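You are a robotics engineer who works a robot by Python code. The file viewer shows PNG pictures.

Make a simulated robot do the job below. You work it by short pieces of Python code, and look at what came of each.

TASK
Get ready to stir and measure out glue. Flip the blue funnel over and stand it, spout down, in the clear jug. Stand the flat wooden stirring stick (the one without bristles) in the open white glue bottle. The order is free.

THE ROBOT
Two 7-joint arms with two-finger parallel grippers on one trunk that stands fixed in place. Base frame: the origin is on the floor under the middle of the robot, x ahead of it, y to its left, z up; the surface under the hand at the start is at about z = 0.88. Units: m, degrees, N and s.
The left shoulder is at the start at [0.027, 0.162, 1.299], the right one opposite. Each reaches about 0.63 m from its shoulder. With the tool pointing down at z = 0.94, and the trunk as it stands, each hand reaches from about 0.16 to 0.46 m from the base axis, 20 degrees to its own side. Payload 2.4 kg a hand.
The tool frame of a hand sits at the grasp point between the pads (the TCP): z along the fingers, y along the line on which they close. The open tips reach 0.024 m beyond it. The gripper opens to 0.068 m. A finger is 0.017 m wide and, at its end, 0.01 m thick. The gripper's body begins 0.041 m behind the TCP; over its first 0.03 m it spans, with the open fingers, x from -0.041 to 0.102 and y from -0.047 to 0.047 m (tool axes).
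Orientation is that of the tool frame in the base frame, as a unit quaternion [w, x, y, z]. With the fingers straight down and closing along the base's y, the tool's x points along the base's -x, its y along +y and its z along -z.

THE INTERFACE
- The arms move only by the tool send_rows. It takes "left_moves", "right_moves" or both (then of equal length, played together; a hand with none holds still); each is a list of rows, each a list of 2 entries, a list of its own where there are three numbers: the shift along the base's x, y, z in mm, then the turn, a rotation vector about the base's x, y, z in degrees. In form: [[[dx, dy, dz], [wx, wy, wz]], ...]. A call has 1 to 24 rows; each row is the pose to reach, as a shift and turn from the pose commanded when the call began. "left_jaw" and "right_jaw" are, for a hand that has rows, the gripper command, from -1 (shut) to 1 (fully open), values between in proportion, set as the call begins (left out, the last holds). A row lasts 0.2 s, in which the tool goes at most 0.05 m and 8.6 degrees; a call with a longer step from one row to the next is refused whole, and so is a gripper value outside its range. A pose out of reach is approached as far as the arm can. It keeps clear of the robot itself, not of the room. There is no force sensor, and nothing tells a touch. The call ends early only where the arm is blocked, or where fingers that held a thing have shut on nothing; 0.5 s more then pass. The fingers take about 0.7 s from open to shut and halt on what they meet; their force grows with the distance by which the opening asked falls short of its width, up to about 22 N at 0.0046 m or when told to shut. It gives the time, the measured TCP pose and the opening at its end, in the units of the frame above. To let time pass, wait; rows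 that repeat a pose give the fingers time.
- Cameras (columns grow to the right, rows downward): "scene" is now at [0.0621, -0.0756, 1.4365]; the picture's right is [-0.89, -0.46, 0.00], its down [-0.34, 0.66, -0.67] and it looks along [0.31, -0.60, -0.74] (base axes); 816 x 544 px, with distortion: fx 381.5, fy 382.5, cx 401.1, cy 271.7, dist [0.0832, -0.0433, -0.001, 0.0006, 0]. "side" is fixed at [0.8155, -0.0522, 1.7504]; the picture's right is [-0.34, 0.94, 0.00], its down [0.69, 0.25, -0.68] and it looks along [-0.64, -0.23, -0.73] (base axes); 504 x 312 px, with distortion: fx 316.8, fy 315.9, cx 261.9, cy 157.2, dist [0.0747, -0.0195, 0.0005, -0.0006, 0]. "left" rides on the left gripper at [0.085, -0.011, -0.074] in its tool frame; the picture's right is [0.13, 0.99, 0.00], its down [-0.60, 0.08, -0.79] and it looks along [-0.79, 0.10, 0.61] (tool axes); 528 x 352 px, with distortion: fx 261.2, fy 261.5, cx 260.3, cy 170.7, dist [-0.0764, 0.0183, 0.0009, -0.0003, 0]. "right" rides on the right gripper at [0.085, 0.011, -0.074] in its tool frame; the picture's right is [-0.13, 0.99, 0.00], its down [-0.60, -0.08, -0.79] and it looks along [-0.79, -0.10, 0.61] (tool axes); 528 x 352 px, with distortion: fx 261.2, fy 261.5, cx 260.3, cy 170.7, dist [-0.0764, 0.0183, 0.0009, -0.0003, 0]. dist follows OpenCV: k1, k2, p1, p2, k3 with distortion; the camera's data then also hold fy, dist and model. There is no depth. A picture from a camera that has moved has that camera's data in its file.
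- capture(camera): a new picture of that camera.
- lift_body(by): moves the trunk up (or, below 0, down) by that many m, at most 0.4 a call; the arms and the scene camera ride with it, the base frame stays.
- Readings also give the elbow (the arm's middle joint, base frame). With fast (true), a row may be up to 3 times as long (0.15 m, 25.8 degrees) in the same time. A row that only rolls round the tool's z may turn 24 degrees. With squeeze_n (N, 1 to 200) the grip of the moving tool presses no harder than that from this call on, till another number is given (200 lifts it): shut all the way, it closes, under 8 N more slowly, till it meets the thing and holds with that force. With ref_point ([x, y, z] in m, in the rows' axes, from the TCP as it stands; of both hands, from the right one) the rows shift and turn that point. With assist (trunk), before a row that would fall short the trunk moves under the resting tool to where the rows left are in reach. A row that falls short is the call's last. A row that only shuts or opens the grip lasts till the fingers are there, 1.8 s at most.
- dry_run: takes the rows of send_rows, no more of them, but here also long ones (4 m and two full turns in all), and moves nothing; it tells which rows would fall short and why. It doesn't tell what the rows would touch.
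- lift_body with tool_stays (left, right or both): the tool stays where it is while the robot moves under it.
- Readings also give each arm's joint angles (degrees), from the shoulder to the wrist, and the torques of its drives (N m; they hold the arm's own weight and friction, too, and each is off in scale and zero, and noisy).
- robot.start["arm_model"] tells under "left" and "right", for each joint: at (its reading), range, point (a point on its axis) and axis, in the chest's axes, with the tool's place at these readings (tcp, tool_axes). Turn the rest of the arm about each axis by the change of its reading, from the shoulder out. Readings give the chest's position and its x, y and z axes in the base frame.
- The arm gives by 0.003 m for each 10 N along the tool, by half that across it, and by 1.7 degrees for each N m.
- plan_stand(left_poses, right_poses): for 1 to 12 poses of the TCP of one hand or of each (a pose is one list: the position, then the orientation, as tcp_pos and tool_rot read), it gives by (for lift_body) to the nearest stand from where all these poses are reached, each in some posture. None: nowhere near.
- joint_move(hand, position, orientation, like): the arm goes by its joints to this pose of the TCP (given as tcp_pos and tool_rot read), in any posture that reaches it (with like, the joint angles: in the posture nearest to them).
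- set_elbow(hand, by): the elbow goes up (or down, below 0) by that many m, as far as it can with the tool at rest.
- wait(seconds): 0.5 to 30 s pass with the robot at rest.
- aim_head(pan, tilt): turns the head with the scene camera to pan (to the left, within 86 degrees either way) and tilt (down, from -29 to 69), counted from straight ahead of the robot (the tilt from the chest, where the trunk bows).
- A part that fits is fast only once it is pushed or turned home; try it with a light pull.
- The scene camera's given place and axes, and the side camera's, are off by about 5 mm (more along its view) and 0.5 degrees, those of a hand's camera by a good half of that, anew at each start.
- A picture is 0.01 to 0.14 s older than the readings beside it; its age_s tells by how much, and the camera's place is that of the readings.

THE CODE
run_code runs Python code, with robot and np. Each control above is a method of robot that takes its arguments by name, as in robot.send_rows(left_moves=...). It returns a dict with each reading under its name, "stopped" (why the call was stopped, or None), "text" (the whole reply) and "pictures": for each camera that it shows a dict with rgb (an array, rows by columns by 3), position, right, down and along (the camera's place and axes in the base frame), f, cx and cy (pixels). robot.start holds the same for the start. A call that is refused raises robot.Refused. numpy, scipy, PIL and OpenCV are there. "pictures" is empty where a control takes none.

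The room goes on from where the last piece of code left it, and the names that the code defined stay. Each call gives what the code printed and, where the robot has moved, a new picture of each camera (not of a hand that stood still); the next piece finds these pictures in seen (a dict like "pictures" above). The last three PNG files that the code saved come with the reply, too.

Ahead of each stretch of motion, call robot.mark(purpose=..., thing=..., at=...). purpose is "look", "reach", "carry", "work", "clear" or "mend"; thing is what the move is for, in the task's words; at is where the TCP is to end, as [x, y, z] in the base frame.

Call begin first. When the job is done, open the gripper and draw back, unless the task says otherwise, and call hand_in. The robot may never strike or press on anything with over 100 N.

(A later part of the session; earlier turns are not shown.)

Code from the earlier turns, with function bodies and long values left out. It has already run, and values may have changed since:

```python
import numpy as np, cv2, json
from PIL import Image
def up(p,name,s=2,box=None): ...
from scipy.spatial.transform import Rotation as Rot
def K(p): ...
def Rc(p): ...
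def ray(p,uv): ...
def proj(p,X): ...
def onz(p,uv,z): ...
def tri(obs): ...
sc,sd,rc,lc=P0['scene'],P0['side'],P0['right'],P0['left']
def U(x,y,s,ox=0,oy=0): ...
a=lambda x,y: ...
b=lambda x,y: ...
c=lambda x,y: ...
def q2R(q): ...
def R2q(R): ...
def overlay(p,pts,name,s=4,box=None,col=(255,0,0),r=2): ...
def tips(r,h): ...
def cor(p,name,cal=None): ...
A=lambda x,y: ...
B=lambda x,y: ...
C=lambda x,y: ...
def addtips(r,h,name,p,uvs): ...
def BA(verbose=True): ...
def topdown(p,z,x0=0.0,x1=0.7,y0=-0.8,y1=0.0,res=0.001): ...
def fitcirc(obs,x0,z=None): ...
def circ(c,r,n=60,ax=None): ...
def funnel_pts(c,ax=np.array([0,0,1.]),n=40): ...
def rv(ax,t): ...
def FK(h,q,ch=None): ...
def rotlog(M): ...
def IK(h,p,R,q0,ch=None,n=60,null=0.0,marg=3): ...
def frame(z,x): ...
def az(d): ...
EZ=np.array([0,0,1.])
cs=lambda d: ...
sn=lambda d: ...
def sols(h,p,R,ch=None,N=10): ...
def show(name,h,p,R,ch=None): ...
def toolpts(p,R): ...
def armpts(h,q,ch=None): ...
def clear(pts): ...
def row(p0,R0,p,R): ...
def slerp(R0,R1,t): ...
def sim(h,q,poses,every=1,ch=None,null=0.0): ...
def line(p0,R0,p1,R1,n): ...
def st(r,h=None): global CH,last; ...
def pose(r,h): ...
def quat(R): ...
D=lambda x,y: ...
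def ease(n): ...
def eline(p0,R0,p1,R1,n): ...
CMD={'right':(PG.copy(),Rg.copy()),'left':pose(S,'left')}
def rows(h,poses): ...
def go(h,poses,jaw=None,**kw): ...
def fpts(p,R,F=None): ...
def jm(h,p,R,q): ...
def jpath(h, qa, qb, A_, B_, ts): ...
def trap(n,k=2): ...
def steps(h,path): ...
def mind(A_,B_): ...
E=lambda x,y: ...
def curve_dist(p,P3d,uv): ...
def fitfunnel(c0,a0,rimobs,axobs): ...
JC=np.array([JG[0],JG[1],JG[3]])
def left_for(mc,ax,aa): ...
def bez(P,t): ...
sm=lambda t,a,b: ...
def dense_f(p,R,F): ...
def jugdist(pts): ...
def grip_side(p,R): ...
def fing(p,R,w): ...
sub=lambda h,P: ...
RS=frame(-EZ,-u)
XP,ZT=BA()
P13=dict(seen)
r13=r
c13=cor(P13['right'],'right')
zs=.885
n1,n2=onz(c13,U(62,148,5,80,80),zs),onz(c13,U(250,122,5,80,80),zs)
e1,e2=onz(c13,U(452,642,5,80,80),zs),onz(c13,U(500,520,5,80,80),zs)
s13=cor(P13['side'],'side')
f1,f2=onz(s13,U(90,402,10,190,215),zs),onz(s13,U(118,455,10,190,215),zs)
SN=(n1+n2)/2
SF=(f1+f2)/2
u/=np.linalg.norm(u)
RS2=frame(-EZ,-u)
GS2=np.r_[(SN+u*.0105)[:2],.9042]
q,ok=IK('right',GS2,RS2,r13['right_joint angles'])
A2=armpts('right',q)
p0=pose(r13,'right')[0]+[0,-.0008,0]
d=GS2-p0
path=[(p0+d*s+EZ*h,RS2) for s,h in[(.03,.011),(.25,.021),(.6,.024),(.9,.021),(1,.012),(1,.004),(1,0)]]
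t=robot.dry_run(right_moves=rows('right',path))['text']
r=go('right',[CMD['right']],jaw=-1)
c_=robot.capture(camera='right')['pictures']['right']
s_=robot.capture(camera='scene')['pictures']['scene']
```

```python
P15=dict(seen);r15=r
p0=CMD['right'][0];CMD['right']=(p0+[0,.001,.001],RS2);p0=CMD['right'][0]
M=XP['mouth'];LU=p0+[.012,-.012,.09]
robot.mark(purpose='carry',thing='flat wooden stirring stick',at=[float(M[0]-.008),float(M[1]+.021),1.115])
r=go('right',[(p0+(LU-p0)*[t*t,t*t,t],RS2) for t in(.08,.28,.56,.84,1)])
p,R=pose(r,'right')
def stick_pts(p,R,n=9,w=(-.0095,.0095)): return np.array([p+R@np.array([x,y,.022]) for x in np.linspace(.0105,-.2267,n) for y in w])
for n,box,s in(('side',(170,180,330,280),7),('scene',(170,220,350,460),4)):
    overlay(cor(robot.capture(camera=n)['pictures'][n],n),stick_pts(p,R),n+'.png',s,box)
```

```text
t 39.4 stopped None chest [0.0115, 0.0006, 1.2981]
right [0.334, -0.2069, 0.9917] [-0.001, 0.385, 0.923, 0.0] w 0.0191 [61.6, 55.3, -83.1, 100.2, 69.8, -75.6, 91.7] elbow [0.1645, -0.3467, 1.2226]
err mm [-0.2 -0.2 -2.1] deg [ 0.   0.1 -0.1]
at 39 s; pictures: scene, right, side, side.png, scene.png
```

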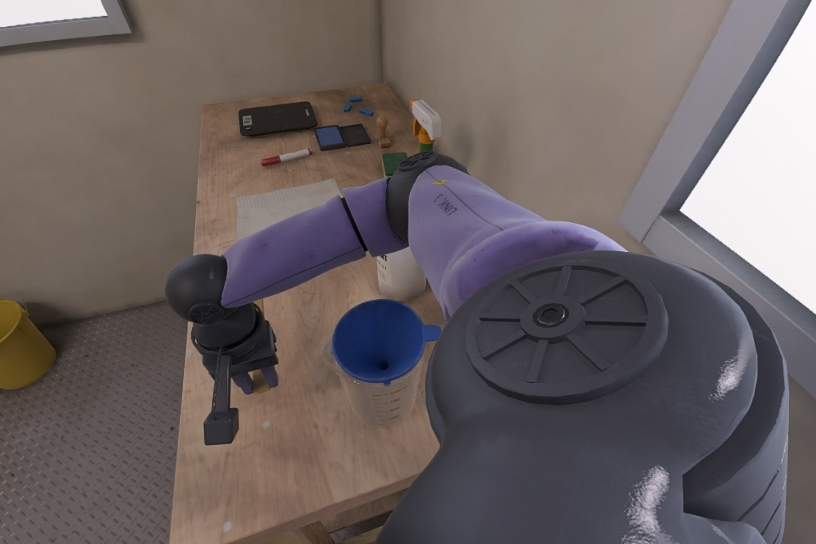

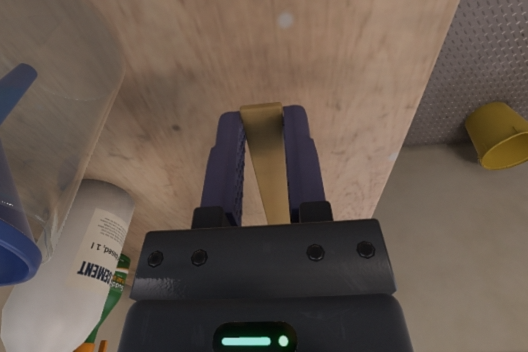

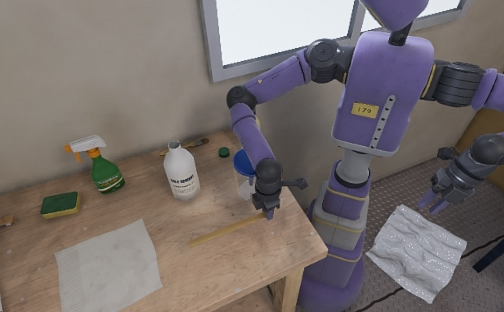

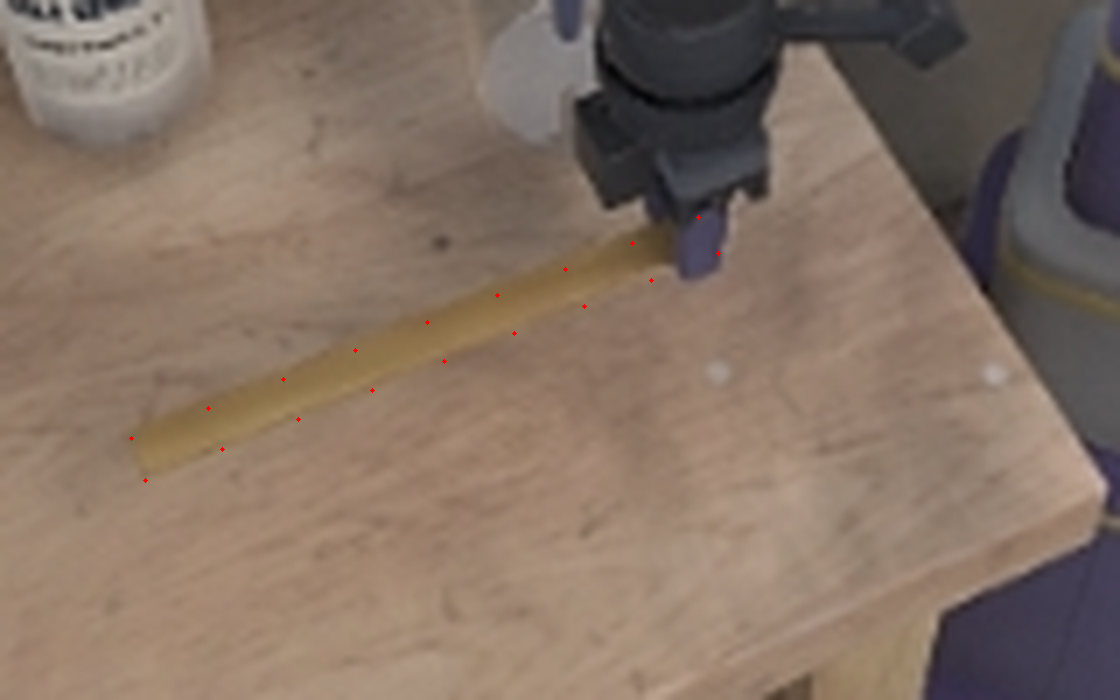

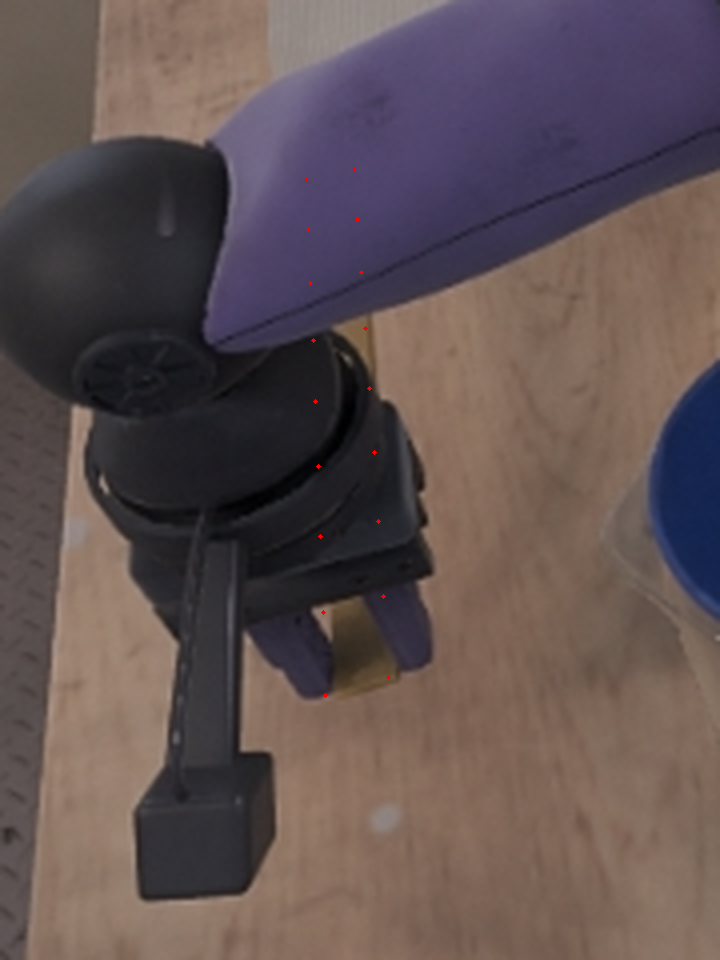

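```python
r16=r;h_=-72;RI=frame(az(h_),EZ)
TIP=np.array([-.2267,0,.022])
AB=M+[0,0,.025]-RI@TIP;print(AB,np.degrees(np.linalg.norm(Rot.from_matrix(RI@RS2.T).as_rotvec())))
p0=CMD['right'][0]
ts=trap(24,1)
path=[(bez([p0,p0+[.02,-.05,.14],AB+[.05,.11,.02],AB],t),slerp(RS2,RI,t)) for t in ts];print(steps('right',path))
q=np.array(r16['right_joint angles'])
for p,R in path+line(AB,RI,AB-[0,0,.24],RI,4):
    q,ok=IK('right',p,R,q);print(p.round(3),(p+R@TIP).round(2),q.round(),ok,FK('right',q)[2][3].round(2),clear(armpts('right',q)[6:]),clear([(x,.003) for x in stick_pts(p,R)]))
print(robot.dry_run(right_moves=rows('right',path))['text'])
print(robot.dry_run(right_moves=rows('right',path[1::2]+[(AB-[0,0,.24],RI),(AB-[0,0,.22]-az(h_)*.05,RI)]))['text'])
```

```text
[ 0.2791182  -0.49040756  1.35126432] 161.1388670821242
(np.float64(0.024), np.float64(6.9))
[ 0.336 -0.211  1.006] [ 0.5  -0.36  0.98] [ 65.  54. -83.  97.  73. -80.  86.] True [ 0.17 -0.34  1.23] ('lip', np.float64(0.043)) ('lip', np.float64(0.067))
[ 0.338 -0.219  1.025] [ 0.52 -0.36  0.99] [ 68.  52. -83.  95.  76. -88.  80.] True [ 0.18 -0.33  1.24] ('jug', np.float64(0.056)) ('lip', np.float64(0.062))
[ 0.339 -0.227  1.045] [ 0.53 -0.35  1.01] [ 72.  51. -84.  92.  78. -95.  74.] True [ 0.19 -0.33  1.24] ('jug', np.float64(0.072)) ('lip', np.float64(0.058))
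[ 0.34  -0.235  1.066] [ 0.53 -0.35  1.02] [  76.   50.  -84.   90.   80. -101.   68.] True [ 0.2  -0.32  1.25] ('jug', np.float64(0.091)) ('lip', np.float64(0.059))
[ 0.341 -0.245  1.087] [ 0.54 -0.34  1.03] [  79.   48.  -85.   87.   81. -108.   61.] True [ 0.2  -0.32  1.26] ('jug', np.float64(0.111)) ('jug', np.float64(0.064))
[ 0.341 -0.255  1.108] [ 0.54 -0.34  1.04] [  85.   47.  -90.   86.   83. -112.   55.] True [ 0.21 -0.32  1.28] ('jug', np.float64(0.132)) ('jug', np.float64(0.075))
[ 0.341 -0.266  1.129] [ 0.54 -0.34  1.05] [  96.   46. -104.   84.   88. -112.   49.] True [ 0.21 -0.31  1.31] ('jug', np.float64(0.144)) ('jug', np.float64(0.088))
[ 0.34  -0.277  1.151] [ 0.54 -0.33  1.06] [ 105.   43. -115.   83.   93. -112.   42.] True [ 0.21 -0.31  1.33] ('jug', np.float64(0.156)) ('jug', np.float64(0.103))
[ 0.339 -0.288  1.172] [ 0.54 -0.33  1.07] [ 113.   41. -125.   82.   96. -112.   35.] True [ 0.21 -0.3   1.35] ('jug', np.float64(0.167)) ('jug', np.float64(0.121))
[ 0.337 -0.301  1.193] [ 0.53 -0.33  1.08] [ 119.   38. -133.   83.   97. -112.   27.] True [ 0.21 -0.29  1.37] ('jug', np.float64(0.179)) ('jug', np.float64(0.14))
[ 0.335 -0.313  1.213] [ 0.52 -0.34  1.08] [ 124.   36. -140.   84.   97. -112.   20.] True [ 0.21 -0.29  1.39] ('jug', np.float64(0.186)) ('jug', np.float64(0.157))
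[ 0.333 -0.326  1.233] [ 0.51 -0.34  1.09] [ 128.   36. -144.   86.   95. -112.   12.] False [ 0.2  -0.29  1.4 ] ('jug', np.float64(0.192)) ('jug', np.float64(0.17))
[ 0.33  -0.339  1.251] [ 0.5  -0.34  1.1 ] [ 131.   38. -144.   88.   89. -112.    5.] False [ 0.19 -0.29  1.41] ('jug', np.float64(0.2)) ('jug', np.float64(0.18))
[ 0.327 -0.353  1.269] [ 0.48 -0.35  1.1 ] [ 133.   40. -144.   88.   83. -112.   -4.] False [ 0.19 -0.3   1.41] ('jug', np.float64(0.209)) ('neck', np.float64(0.182))
[ 0.323 -0.367  1.285] [ 0.47 -0.36  1.11] [ 135.   42. -144.   89.   76. -112.  -14.] False [ 0.18 -0.31  1.41] ('jug', np.float64(0.22)) ('neck', np.float64(0.175))
[ 0.32  -0.381  1.3  ] [ 0.45 -0.37  1.11] [ 137.   45. -144.   90.   69. -112.  -24.] False [ 0.17 -0.32  1.41] ('jug', np.float64(0.232)) ('bottle', np.float64(0.164))
[ 0.315 -0.395  1.314] [ 0.43 -0.38  1.12] [ 139.   49. -144.   92.   60. -112.  -34.] False [ 0.16 -0.33  1.41] ('wall', np.float64(0.223)) ('bottle', np.float64(0.148))
[ 0.311 -0.409  1.325] [ 0.41 -0.4   1.12] [ 142.   54. -144.   95.   51. -112.  -44.] False [ 0.14 -0.34  1.4 ] ('wall', np.float64(0.202)) ('bottle', np.float64(0.128))
[ 0.306 -0.423  1.335] [ 0.39 -0.41  1.12] [ 146.   61. -144.  101.   41. -112.  -54.] False [ 0.12 -0.36  1.39] ('wall', np.float64(0.175)) ('bottle', np.float64(0.106))
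[ 0.301 -0.438  1.343] [ 0.37 -0.43  1.12] [ 150.   69. -144.  107.   28. -112.  -66.] False [ 0.1  -0.38  1.37] ('wall', np.float64(0.146)) ('bottle', np.float64(0.085))
[ 0.295 -0.452  1.349] [ 0.34 -0.45  1.13] [ 167.   73. -144.  115.   23. -112.  -72.] False [ 0.07 -0.38  1.37] ('wall', np.float64(0.122)) ('neck', np.float64(0.06))
[ 0.289 -0.467  1.352] [ 0.32 -0.47  1.13] [ 157.   85. -144.  118.    9. -112.  -90.] True [ 0.06 -0.4   1.32] ('wall', np.float64(0.108)) ('neck', np.float64(0.034))
[ 0.283 -0.481  1.352] [ 0.3  -0.5   1.13] [ 163.   95. -143.  121.    1. -104. -105.] True [ 0.04 -0.4   1.29] ('wall', np.float64(0.094)) ('neck', np.float64(0.022))
[ 0.279 -0.49   1.351] [ 0.29 -0.51  1.12] [ 163.  102. -140.  121.   -2.  -97. -114.] True [ 0.04 -0.4   1.26] ('wall', np.float64(0.089)) ('neck', np.float64(0.022))
[ 0.279 -0.49   1.291] [ 0.29 -0.51  1.06] [ 154.  107. -144.  123.  -10.  -95. -105.] True [ 0.02 -0.39  1.24] ('wall', np.float64(0.082)) ('neck', np.float64(-0.012))
[ 0.279 -0.49   1.231] [ 0.29 -0.51  1.  ] [ 134.  102. -144.  121.  -12.  -95.  -84.] True [ 0.02 -0.4   1.26] ('wall', np.float64(0.076)) ('bottle', np.float64(-0.038))
[ 0.279 -0.49   1.171] [ 0.29 -0.51  0.94] [ 113.   90. -144.  114.  -10.  -98.  -60.] True [ 0.05 -0.4   1.28] ('neck', np.float64(0.065)) ('bottle', np.float64(-0.038))
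[ 0.279 -0.49   1.111] [ 0.29 -0.51  0.88] [  95.   77. -144.  104.   -3. -100.  -40.] True [ 0.1  -0.39  1.28] ('jug', np.float64(0.023)) ('bottle', np.float64(-0.038))
right hand would fall short: row 13, 14, 15, 16, 17, 18, 19, 20, 21, 22, 23, 24 (row 13: the arm would meet the robot's body; short by 0.01 m and 3.0 degrees; another posture of the arm reaches the last pose; with assist the robot looks for a place from which the rows are in reach)
right hand would fall short: row 7, 8, 9, 10, 11, 12, 13, 14 (row 7: the arm would meet the robot's body; short by 0.033 m and 10.0 degrees; another posture of the arm reaches the last pose; with assist the robot looks for a place from which the rows are in reach)
at 39 s; pictures: scene, side
```

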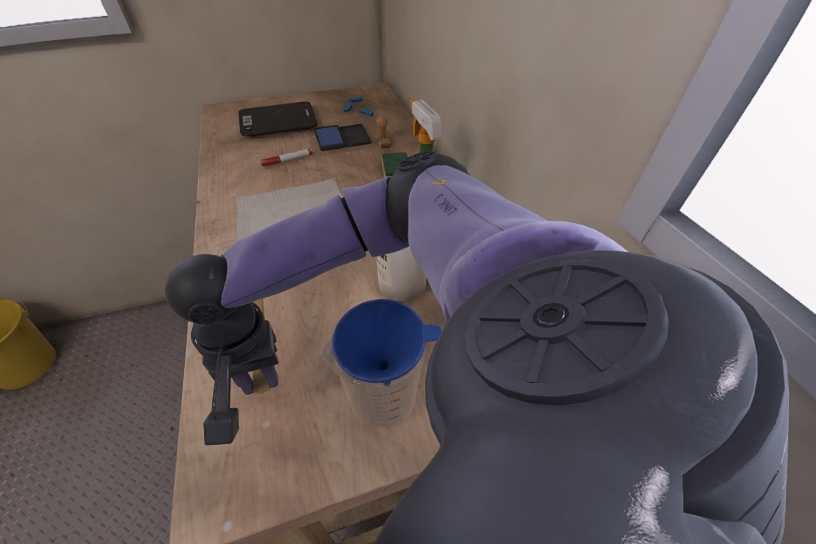

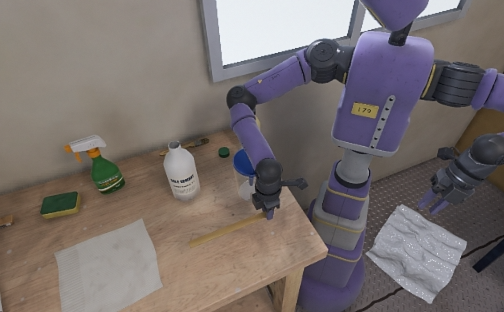

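```python
qa=np.array(r16['right_joint angles'])
for q_ in([40,90,-25,121,0,-95,-100],[20,75,0,121,-20,-95,-105],[75,97,-60,121,5,-98,-100]):
    qb,ok=IK('right',AB,RI,q_);print(qb.round(),ok,FK('right',qb)[2][3].round(2))
    path=jpath('right',qa,qb,CMD['right'],(AB,RI),trap(24,1));print(steps('right',path))
    q=qa
    for i,(p,R) in enumerate(path+line(AB,RI,AB-[0,0,.24],RI,3)):
        q,ok=IK('right',p,R,q)
        if i%3==2 or i>20: print(p.round(3),(p+R@TIP).round(2),q.round(),ok,FK('right',q)[2][3].round(2),clear(armpts('right',q)[6:]),clear([(x,.003) for x in stick_pts(p,R)]))
    print(robot.dry_run(right_moves=rows('right',path[1::2]+[(AB-[0,0,.24],RI),(AB-[0,0,.22]-az(h_)*.05,RI)]))['text'])
```

```text
[ 35. 107. -31. 121.  15. -94. -86.] True [ 0.01 -0.39  1.36]
(np.float64(0.024), np.float64(8.8))
[ 0.341 -0.25   1.009] [ 0.54 -0.36  1.02] [ 65.  61. -85. 101.  66. -75.  71.] True [ 0.15 -0.36  1.24] ('jug', np.float64(0.009)) ('lip', np.float64(0.059))
[ 0.344 -0.302  1.034] [ 0.57 -0.34  1.06] [ 69.  68. -87. 104.  60. -75.  50.] True [ 0.13 -0.37  1.26] ('jug', np.float64(0.006)) ('jug', np.float64(0.062))
[ 0.343 -0.354  1.067] [ 0.57 -0.31  1.09] [ 73.  75. -88. 107.  53. -78.  29.] True [ 0.11 -0.38  1.27] ('jug', np.float64(0.033)) ('jug', np.float64(0.073))
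[ 0.336 -0.403  1.11 ] [ 0.54 -0.3   1.09] [ 77.  82. -89. 110.  45. -81.   5.] True [ 0.08 -0.39  1.29] ('jug', np.float64(0.079)) ('bottle', np.float64(0.065))
[ 0.325 -0.444  1.162] [ 0.49 -0.32  1.07] [ 82.  88. -87. 113.  36. -86. -19.] True [ 0.06 -0.4   1.29] ('neck', np.float64(0.101)) ('neck', np.float64(0.058))
[ 0.31  -0.474  1.223] [ 0.43 -0.37  1.06] [ 85.  93. -84. 116.  26. -91. -46.] True [ 0.04 -0.4   1.3 ] ('wall', np.float64(0.092)) ('neck', np.float64(0.087))
[ 0.294 -0.49   1.29 ] [ 0.36 -0.44  1.08] [ 87.  96. -79. 119.  16. -95. -75.] True [ 0.03 -0.4   1.3 ] ('wall', np.float64(0.082)) ('bottle', np.float64(0.048))
[ 0.288 -0.492  1.313] [ 0.33 -0.47  1.09] [ 88.  97. -77. 120.  12. -95. -84.] True [ 0.02 -0.4   1.3 ] ('wall', np.float64(0.079)) ('bottle', np.float64(0.027))
[ 0.283 -0.492  1.336] [ 0.3  -0.49  1.11] [ 88.  97. -75. 121.   9. -96. -94.] True [ 0.02 -0.4   1.31] ('wall', np.float64(0.078)) ('neck', np.float64(0.005))
[ 0.279 -0.49   1.351] [ 0.29 -0.51  1.12] [  88.   98.  -74.  121.    6.  -97. -101.] True [ 0.02 -0.4   1.31] ('wall', np.float64(0.077)) ('neck', np.float64(0.022))
[ 0.279 -0.49   1.271] [ 0.29 -0.51  1.04] [ 79.  98. -86. 123.  -2. -96. -82.] True [ 0.02 -0.4   1.3 ] ('wall', np.float64(0.075)) ('bottle', np.float64(-0.018))
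[ 0.279 -0.49   1.191] [ 0.29 -0.51  0.96] [ 71.  93. -97. 117.  -9. -98. -65.] True [ 0.04 -0.4   1.29] ('neck', np.float64(0.077)) ('bottle', np.float64(-0.038))
[ 0.279 -0.49   1.111] [ 0.29 -0.51  0.88] [  63.   81. -106.  104.  -10.  -99.  -48.] True [ 0.08 -0.39  1.26] ('jug', np.float64(0.023)) ('bottle', np.float64(-0.038))
every row is in reach
[  -1.   72.   30.  121.   -6.  -96. -122.] True [ 0.05 -0.39  1.24]
(np.float64(0.027), np.float64(9.1))
[ 0.355 -0.223  1.013] [ 0.57 -0.31  1.02] [ 65.  58. -84. 101.  66. -72.  69.] True [ 0.16 -0.35  1.24] ('jug', np.float64(0.025)) ('lip', np.float64(0.081))
[ 0.376 -0.254  1.041] [ 0.6  -0.25  1.09] [ 70.  63. -86. 104.  59. -70.  46.] True [ 0.15 -0.36  1.25] ('jug', np.float64(0.014)) ('jug', np.float64(0.101))
[ 0.388 -0.297  1.076] [ 0.59 -0.21  1.12] [ 75.  69. -88. 107.  51. -70.  24.] True [ 0.13 -0.37  1.27] ('jug', np.float64(0.03)) ('jug', np.float64(0.112))
[ 0.39  -0.346  1.12 ] [ 0.56 -0.19  1.12] [ 80.  75. -90. 110.  42. -73.   2.] True [ 0.11 -0.38  1.28] ('jug', np.float64(0.087)) ('jug', np.float64(0.135))
[ 0.38  -0.396  1.171] [ 0.52 -0.23  1.1 ] [ 86.  81. -90. 113.  33. -78. -22.] True [ 0.09 -0.39  1.29] ('neck', np.float64(0.108)) ('neck', np.float64(0.126))
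[ 0.356 -0.44   1.23 ] [ 0.46 -0.31  1.07] [ 90.  88. -89. 116.  24. -84. -48.] True [ 0.06 -0.4   1.3 ] ('wall', np.float64(0.108)) ('neck', np.float64(0.132))
[ 0.319 -0.474  1.294] [ 0.38 -0.42  1.08] [ 94.  93. -86. 119.  14. -91. -76.] True [ 0.04 -0.4   1.3 ] ('wall', np.float64(0.09)) ('bottle', np.float64(0.077))
[ 0.305 -0.482  1.315] [ 0.35 -0.46  1.09] [ 95.  95. -84. 120.  11. -93. -86.] True [ 0.03 -0.4   1.3 ] ('wall', np.float64(0.085)) ('bottle', np.float64(0.039))
[ 0.29  -0.487  1.337] [ 0.31 -0.49  1.11] [ 96.  96. -82. 121.   8. -95. -95.] True [ 0.03 -0.4   1.3 ] ('wall', np.float64(0.08)) ('neck', np.float64(0.008))
[ 0.279 -0.49   1.351] [ 0.29 -0.51  1.12] [  96.   97.  -81.  121.    5.  -97. -102.] True [ 0.02 -0.4   1.3 ] ('wall', np.float64(0.077)) ('neck', np.float64(0.022))
[ 0.279 -0.49   1.271] [ 0.29 -0.51  1.04] [ 87.  98. -93. 123.  -3. -96. -83.] True [ 0.02 -0.4   1.3 ] ('wall', np.float64(0.075)) ('bottle', np.float64(-0.018))
[ 0.279 -0.49   1.191] [ 0.29 -0.51  0.96] [  79.   93. -105.  117.   -9.  -98.  -65.] True [ 0.04 -0.4   1.29] ('neck', np.float64(0.077)) ('bottle', np.float64(-0.038))
[ 0.279 -0.49   1.111] [ 0.29 -0.51  0.88] [  70.   81. -114.  104.   -9.  -99.  -47.] True [ 0.08 -0.39  1.27] ('jug', np.float64(0.023)) ('bottle', np.float64(-0.038))
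every row is in reach
[ 74.  98. -61. 121.   7. -96. -99.] True [ 0.02 -0.4   1.31]
(np.float64(0.023), np.float64(8.5))
[ 0.352 -0.248  1.019] [ 0.56 -0.34  1.03] [ 67.  60. -85. 101.  64. -76.  70.] True [ 0.16 -0.35  1.24] ('jug', np.float64(0.013)) ('lip', np.float64(0.07))
[ 0.366 -0.294  1.054] [ 0.59 -0.3   1.09] [ 72.  66. -87. 104.  57. -78.  46.] True [ 0.14 -0.37  1.26] ('jug', np.float64(0.021)) ('jug', np.float64(0.085))
[ 0.373 -0.34   1.095] [ 0.59 -0.26  1.12] [ 78.  71. -89. 107.  49. -80.  23.] True [ 0.13 -0.38  1.28] ('jug', np.float64(0.054)) ('jug', np.float64(0.104))
[ 0.372 -0.382  1.142] [ 0.56 -0.25  1.12] [ 84.  77. -90. 110.  41. -83.  -1.] True [ 0.11 -0.39  1.29] ('neck', np.float64(0.105)) ('bottle', np.float64(0.112))
[ 0.361 -0.42   1.194] [ 0.51 -0.28  1.1 ] [ 89.  82. -90. 113.  32. -87. -26.] True [ 0.08 -0.39  1.3 ] ('wall', np.float64(0.126)) ('neck', np.float64(0.112))
[ 0.342 -0.452  1.248] [ 0.45 -0.34  1.08] [ 93.  88. -89. 116.  23. -91. -52.] True [ 0.06 -0.4   1.3 ] ('wall', np.float64(0.108)) ('neck', np.float64(0.129))
[ 0.312 -0.476  1.303] [ 0.37 -0.43  1.09] [ 97.  93. -86. 119.  14. -94. -78.] True [ 0.04 -0.4   1.3 ] ('wall', np.float64(0.091)) ('bottle', np.float64(0.066))
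[ 0.301 -0.482  1.322] [ 0.34 -0.46  1.1 ] [ 97.  95. -85. 120.  11. -95. -87.] True [ 0.03 -0.4   1.3 ] ('wall', np.float64(0.086)) ('bottle', np.float64(0.039))
[ 0.288 -0.488  1.339] [ 0.31 -0.49  1.11] [ 98.  96. -84. 121.   7. -96. -96.] True [ 0.03 -0.4   1.3 ] ('wall', np.float64(0.081)) ('neck', np.float64(0.009))
[ 0.279 -0.49   1.351] [ 0.29 -0.51  1.12] [  98.   97.  -82.  121.    5.  -97. -102.] True [ 0.02 -0.4   1.3 ] ('wall', np.float64(0.078)) ('neck', np.float64(0.022))
[ 0.279 -0.49   1.271] [ 0.29 -0.51  1.04] [ 89.  98. -95. 123.  -3. -96. -84.] True [ 0.02 -0.4   1.3 ] ('wall', np.float64(0.075)) ('bottle', np.float64(-0.018))
[ 0.279 -0.49   1.191] [ 0.29 -0.51  0.96] [  81.   93. -107.  117.   -9.  -98.  -65.] True [ 0.04 -0.4   1.29] ('neck', np.float64(0.077)) ('bottle', np.float64(-0.038))
[ 0.279 -0.49   1.111] [ 0.29 -0.51  0.88] [  72.   81. -116.  104.   -9.  -99.  -46.] True [ 0.08 -0.39  1.27] ('jug', np.float64(0.023)) ('bottle', np.float64(-0.038))
every row is in reach
at 39 s; pictures: scene, side
```

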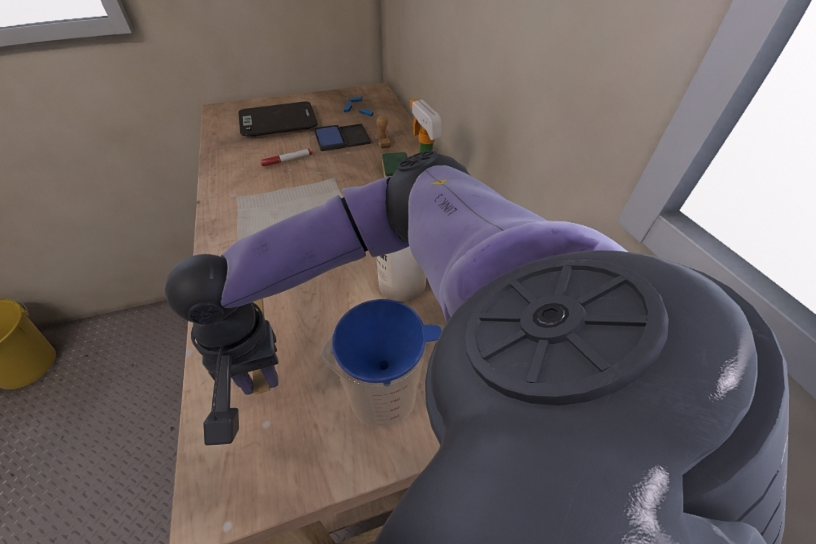

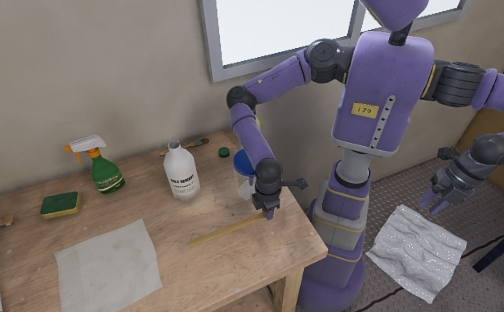

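```python
ts=trap(24,1)
path=jpath('right',qa,qb,CMD['right'],(AB,RI),ts)
path=[(p+(EZ*.05+np.array([.012,0,0])*(1-t))*abs(np.sin(np.pi*t))**.6,R) for (p,R),t in zip(path,ts)];path[-1]=(AB,RI);print(steps('right',path))
q=qa;M_=[]
for p,R in sub('right',path):
    q,ok=IK('right',p,R,q);M_.append([clear(toolpts(p,R)+armpts('right',q)[-7:])[1],clear([(x,.003) for x in stick_pts(p,R)])[1],q[5]])
M_=np.array(M_);print(M_.min(0),M_[-8:,1])
t=robot.dry_run(right_moves=rows('right',path))['text'];t2=robot.dry_run(right_moves=rows('right',path[1::2]+[(AB-[0,0,.24],RI),(AB-[0,0,.22]-az(h_)*.05,RI)]))['text'];print(t,t2)
assert t.startswith('every') and t2.startswith('every') and M_[:,0].min()>.03 and M_[:,1].min()>.018
robot.mark(purpose='carry',thing='flat wooden stirring stick',at=(AB-[0,0,.238]).tolist())
r=go('right',path)
```

```text
(np.float64(0.025), np.float64(8.5))
[ 3.60000000e-02  2.10000000e-02 -9.67454687e+01] [0.097 0.08  0.066 0.047 0.029 0.021 0.021 0.022]
every row is in reach every row is in reach
t 45.0 stopped None chest [0.0106, -0.0001, 1.299]
right [0.2783, -0.4898, 1.3503] [0.417, 0.573, -0.416, 0.57] w 0.0191 [93.1, 98.0, -77.6, 123.5, 6.1, -98.2, -101.9] elbow [0.0194, -0.4033, 1.3045]
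err mm [-0.8  0.6 -1. ] deg [ 0.1  0.2 -0.2]
at 45 s; pictures: scene, right, side
```

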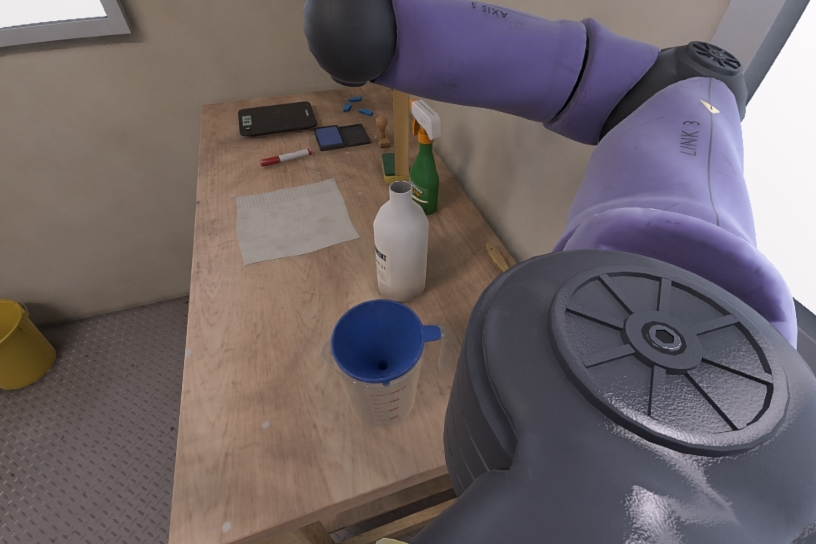

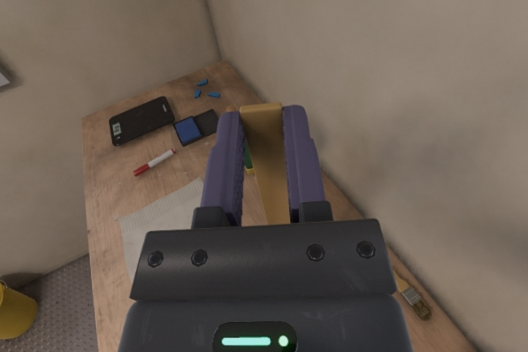

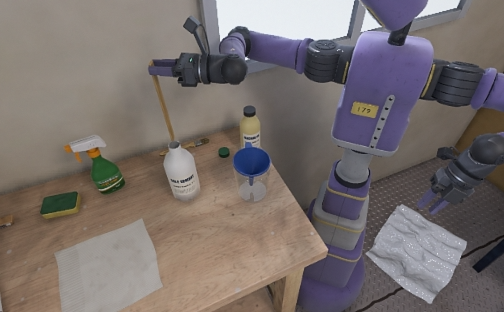

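```python
P17=dict(seen);r17=r;p,R=pose(r17,'right')
s17,d17=cor(P17['scene'],'scene'),cor(P17['side'],'side')
pts=np.vstack([stick_pts(p,R),circ(M,.015,20)])
Image.fromarray(np.hstack([overlay(s17,pts,None,14,(378,145,424,205)),overlay(s17,[],None,14,(378,145,424,205))])).save('a.png')
Image.fromarray(np.hstack([overlay(d17,pts,None,20,(157,115,190,157)),overlay(d17,[],None,20,(157,115,190,157))])).save('b.png')
```

```text
at 45 s; pictures: a.png, b.png
```

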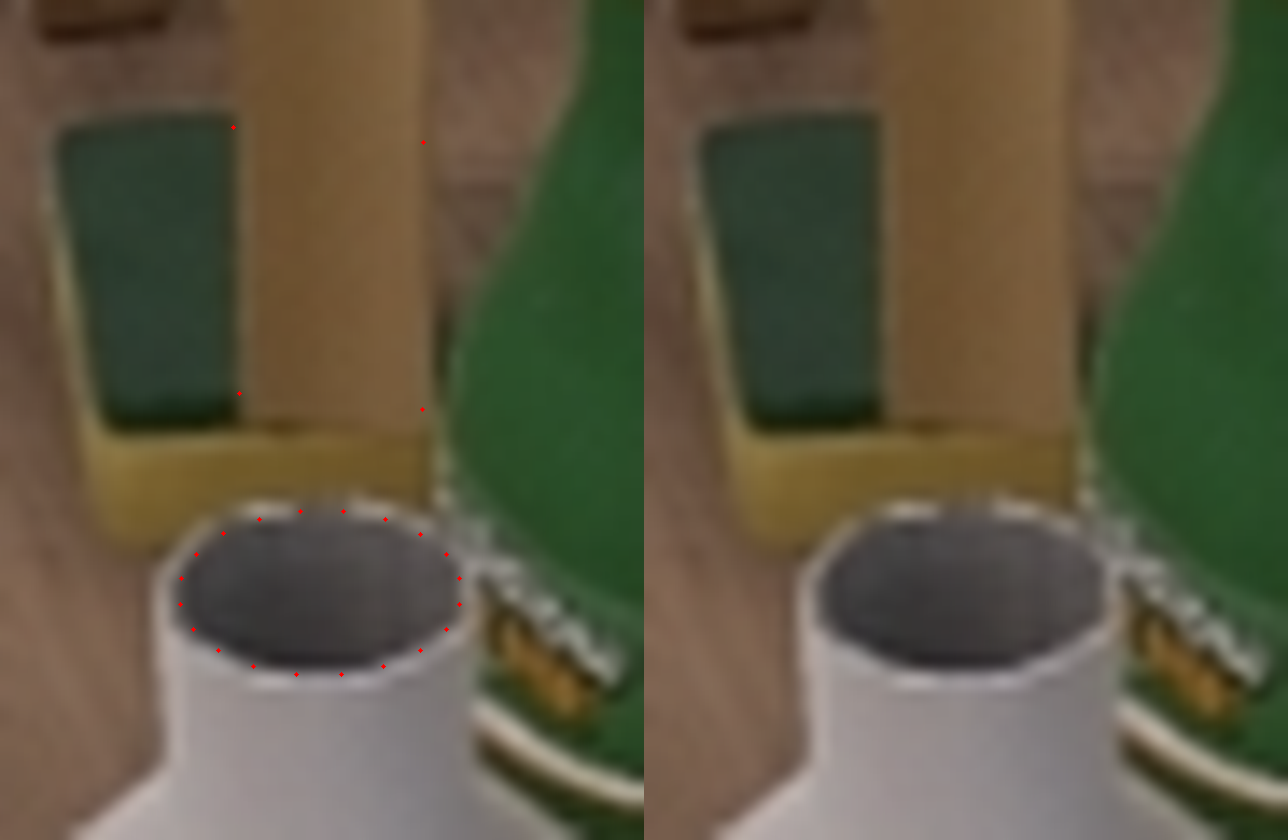

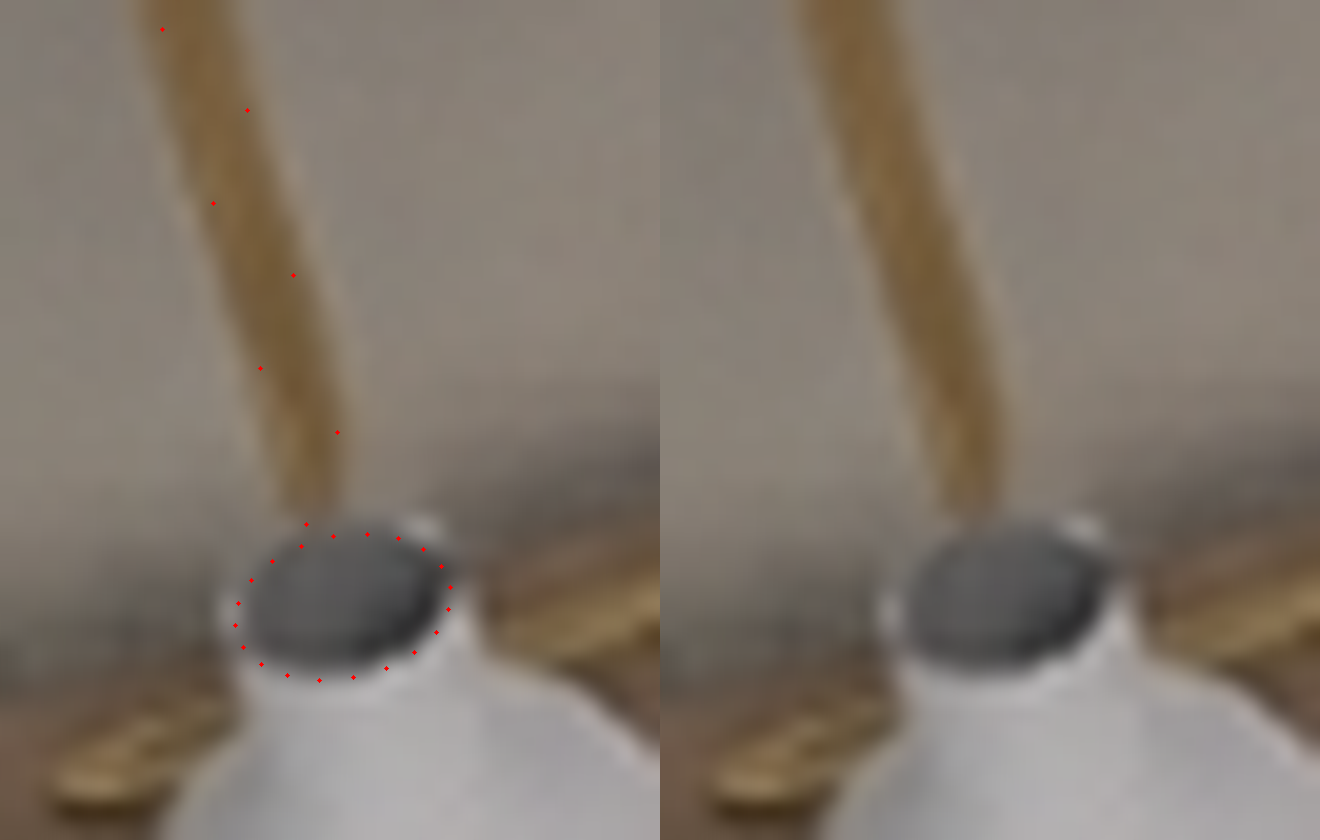

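```python
dx=np.array([.0016,.0006,0]);B1=AB+dx
zz=[.006,.016,.028,.043,.06,.078,.096,.114,.132,.15,.168,.184,.195,.2]
path=[(AB+dx*min(1,(i+1)/2)-EZ*z,RI) for i,z in enumerate(zz)]
t=robot.dry_run(right_moves=rows('right',path))['text'];print(t);assert t.startswith('every')
robot.mark(purpose='carry',thing='flat wooden stirring stick',at=[float(B1[0]),float(B1[1]),1.116])
r=go('right',path);print(r['right_joint torques'])
p,R=pose(r,'right');pts=np.vstack([stick_pts(p,R),circ(M,.015,20)])
Image.fromarray(np.hstack([overlay(cor(robot.capture(camera='scene')['pictures']['scene'],'scene'),pts,None,8,(355,130,445,230)),overlay(cor(robot.capture(camera='side')['pictures']['side'],'side'),pts,None,8,(140,105,270,205))])).save('a.png')
```

```text
every row is in reach
t 48.3 stopped None chest [0.0109, -0.0001, 1.299]
right [0.2798, -0.4911, 1.1498] [0.416, 0.574, -0.416, 0.57] w 0.0191 [66.7, 87.7, -101.7, 112.6, -10.1, -100.1, -56.5] elbow [0.0532, -0.3982, 1.2823]
err mm [-0.9 -1.3 -1.5] deg [ 0.2  0.3 -0.1]
[3.31, 3.64, 3.24, -0.36, -0.63, -0.38, 0.11]
at 48 s; pictures: scene, right, side, a.png
```

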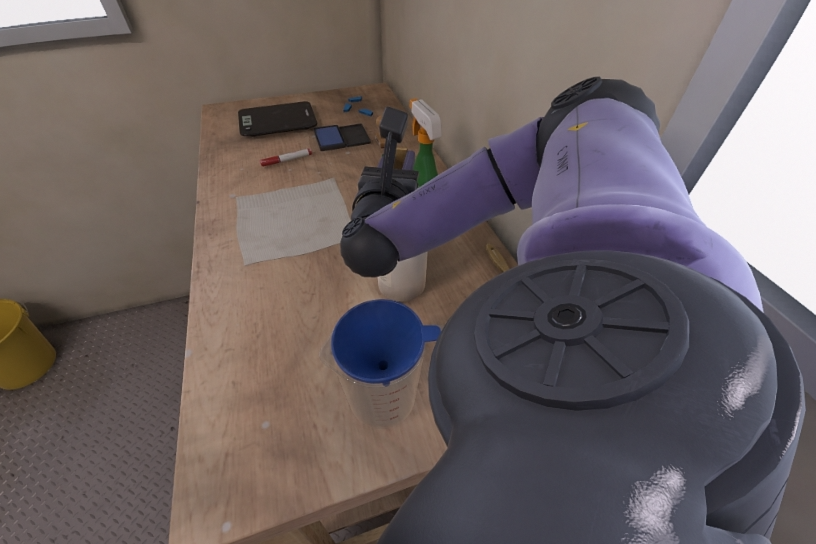

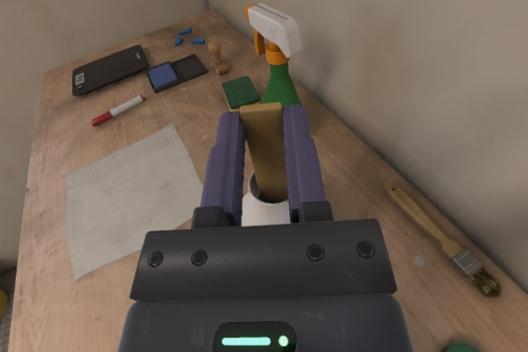

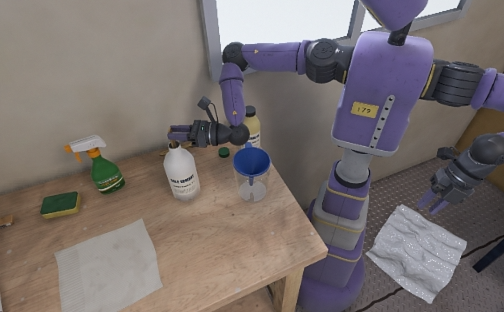

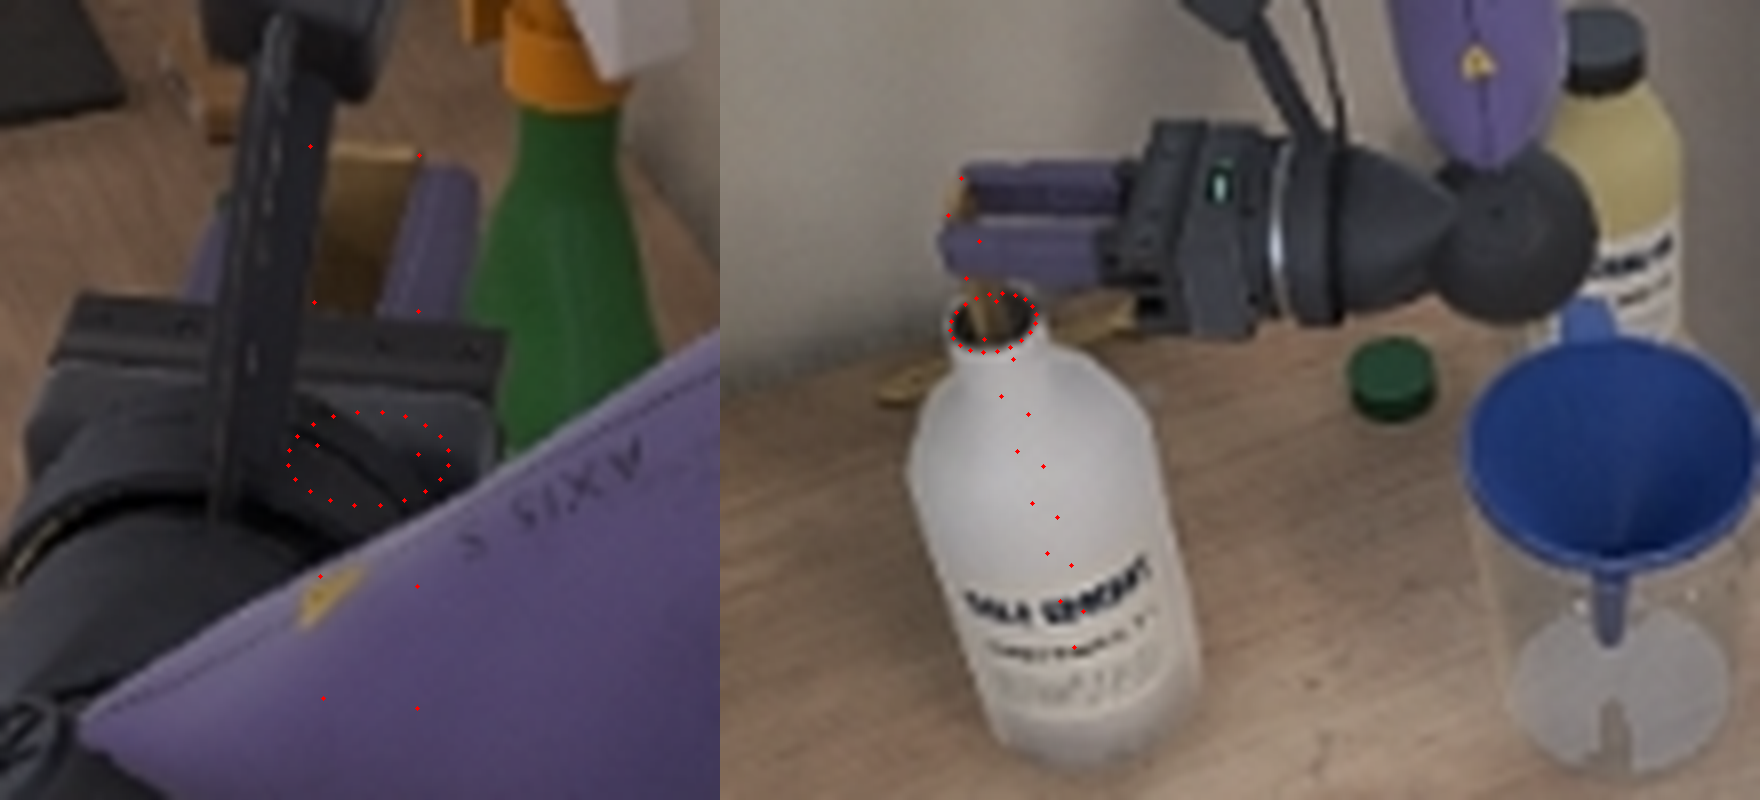

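```python
p0=CMD['right'][0]
path=[(p0-EZ*z,RI) for z in(.008,.02,.029,.034)]
t=robot.dry_run(right_moves=rows('right',path))['text'];print(t);assert t.startswith('every')
robot.mark(purpose='carry',thing='flat wooden stirring stick',at=path[-1][0].tolist())
r=go('right',path);print(r['right_joint torques'])
up(robot.capture(camera='right')['pictures']['right'],'a.png',5,(180,70,350,230))
robot.mark(purpose='clear',thing='flat wooden stirring stick',at=path[-1][0].tolist())
r=go('right',[CMD['right']],jaw=.5)
```

```text
every row is in reach
t 49.5 stopped None chest [0.011, -0.0001, 1.299]
right [0.2809, -0.4901, 1.1181] [0.417, 0.573, -0.417, 0.57] w 0.0191 [62.4, 82.7, -103.9, 106.8, -10.4, -100.5, -50.0] elbow [0.0708, -0.3963, 1.267]
err mm [ 0.2 -0.3  0.8] deg [ 0.1  0.2 -0.2]
[3.83, 3.07, 3.18, -0.33, -0.48, -0.41, 0.06]
t 50.0 stopped None chest [0.011, -0.0001, 1.299]
right [0.281, -0.4896, 1.1179] [0.419, 0.571, -0.415, 0.572] w 0.0507 [62.2, 82.4, -104.0, 106.6, -10.7, -100.9, -49.8] elbow [0.0737, -0.3943, 1.2663]
err mm [0.3 0.2 0.6] deg [-0.3  0.1 -0.2]
at 50 s; pictures: scene, right, side, a.png
```

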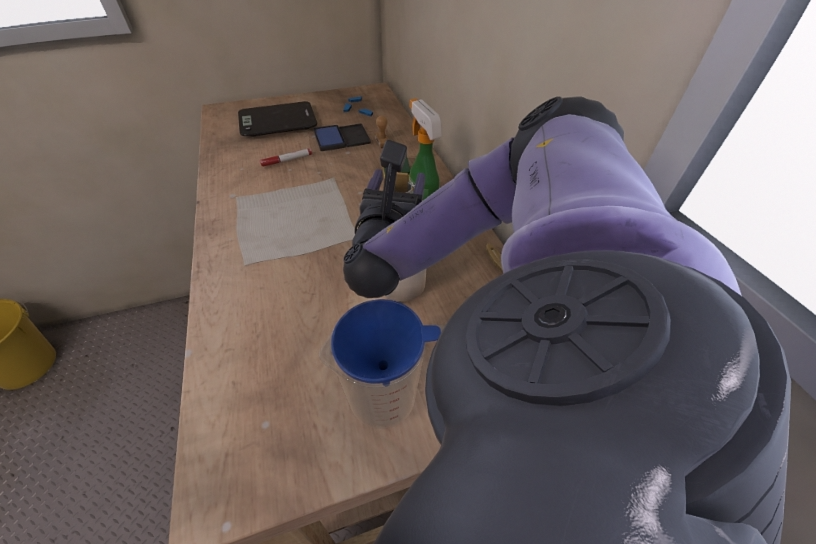

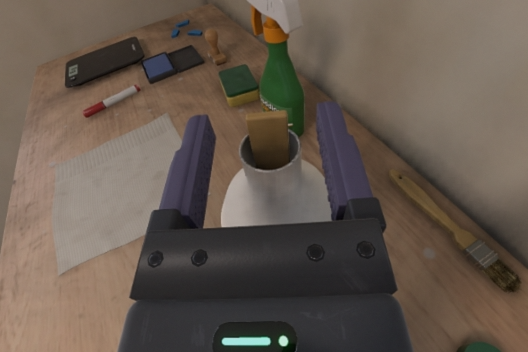

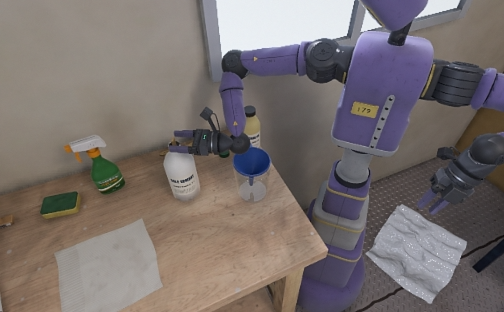

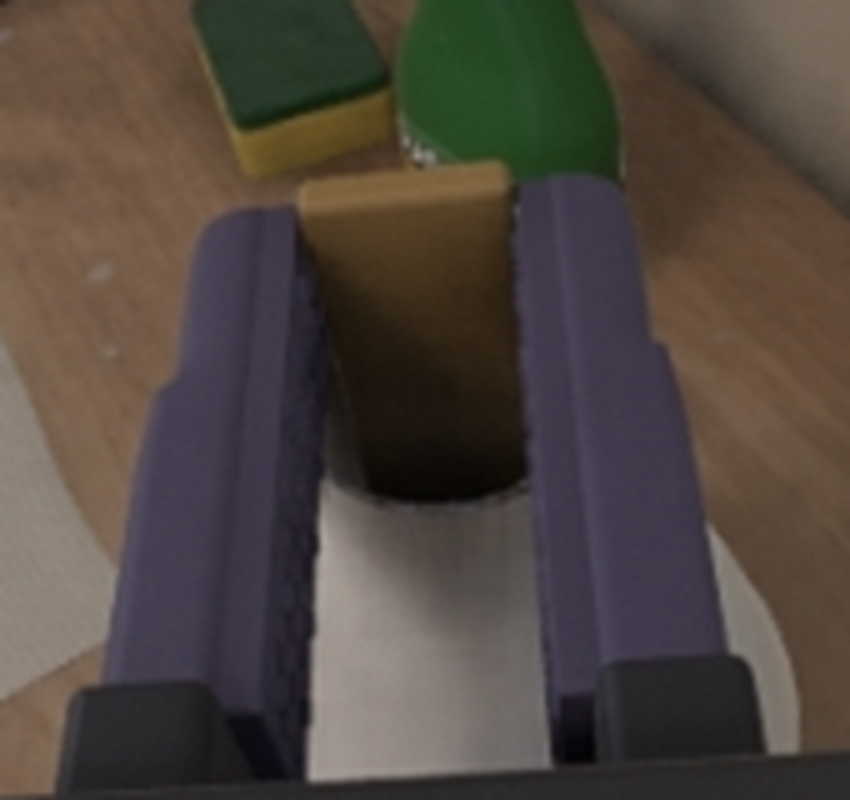

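```python
p0=CMD['right'][0];PE=p0+[.025,.05,.16];RE=frame(az(-62),EZ)
path=[(bez([p0,p0+EZ*.07-az(h_)*.02,PE],t),slerp(RI,RE,sm(t,.25,1))) for t in ease(7)]
t=robot.dry_run(right_moves=rows('right',path))['text'];print(t,steps('right',path));assert t.startswith('every')
sim('right',r['right_joint angles'],path,3)
robot.mark(purpose='clear',thing='flat wooden stirring stick',at=PE.tolist())
r=go('right',path,jaw=1)
sE=robot.capture(camera='scene')['pictures']['scene'];dE=robot.capture(camera='side')['pictures']['side']
Image.fromarray(np.hstack([overlay(sc,[],None,2.5,(170,70,520,450)),overlay(sE,[],None,2.5,(170,70,520,450))])).save('a.png')
Image.fromarray(np.hstack([overlay(sd,[],None,3,(20,90,320,312)),overlay(dE,[],None,3,(20,90,320,312))])).save('b.png')
fp=funnel_pts(JC+[0,0,.012],-EZ)
Image.fromarray(np.hstack([overlay(cor(sE,'scene'),fp,None,5,(310,285,460,435)),overlay(cor(dE,'side'),fp,None,10,(220,135,290,210))])).save('c.png')
```

```text
every row is in reach (np.float64(0.03), np.float64(2.4))
r [ 0.28  -0.486  1.131] [  64.   84. -103.  108.  -10. -100.  -52.] True [ 0.07 -0.39  1.27] ('neck', np.float64(0.026))
r [ 0.286 -0.463  1.207] [  72.   93.  -96.  124.  -10. -100.  -68.] True [ 0.04 -0.4   1.29] ('wall', np.float64(0.089))
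r [ 0.306 -0.44   1.277] [ 81.  94. -86. 130.  -3. -98. -84.] True [ 0.03 -0.4   1.3 ] ('wall', np.float64(0.086))
t 52.1 stopped None chest [0.0106, 0.0001, 1.299]
right [0.306, -0.4402, 1.2773] [0.364, 0.607, -0.364, 0.606] w 0.068 [77.8, 94.9, -82.3, 131.3, -2.3, -98.6, -84.6] elbow [0.0337, -0.4007, 1.3021]
err mm [ 0.3 -0.4  0. ] deg [0.  0.1 0.1]
at 52 s; pictures: scene, right, side, a.png, b.png, c.png
```

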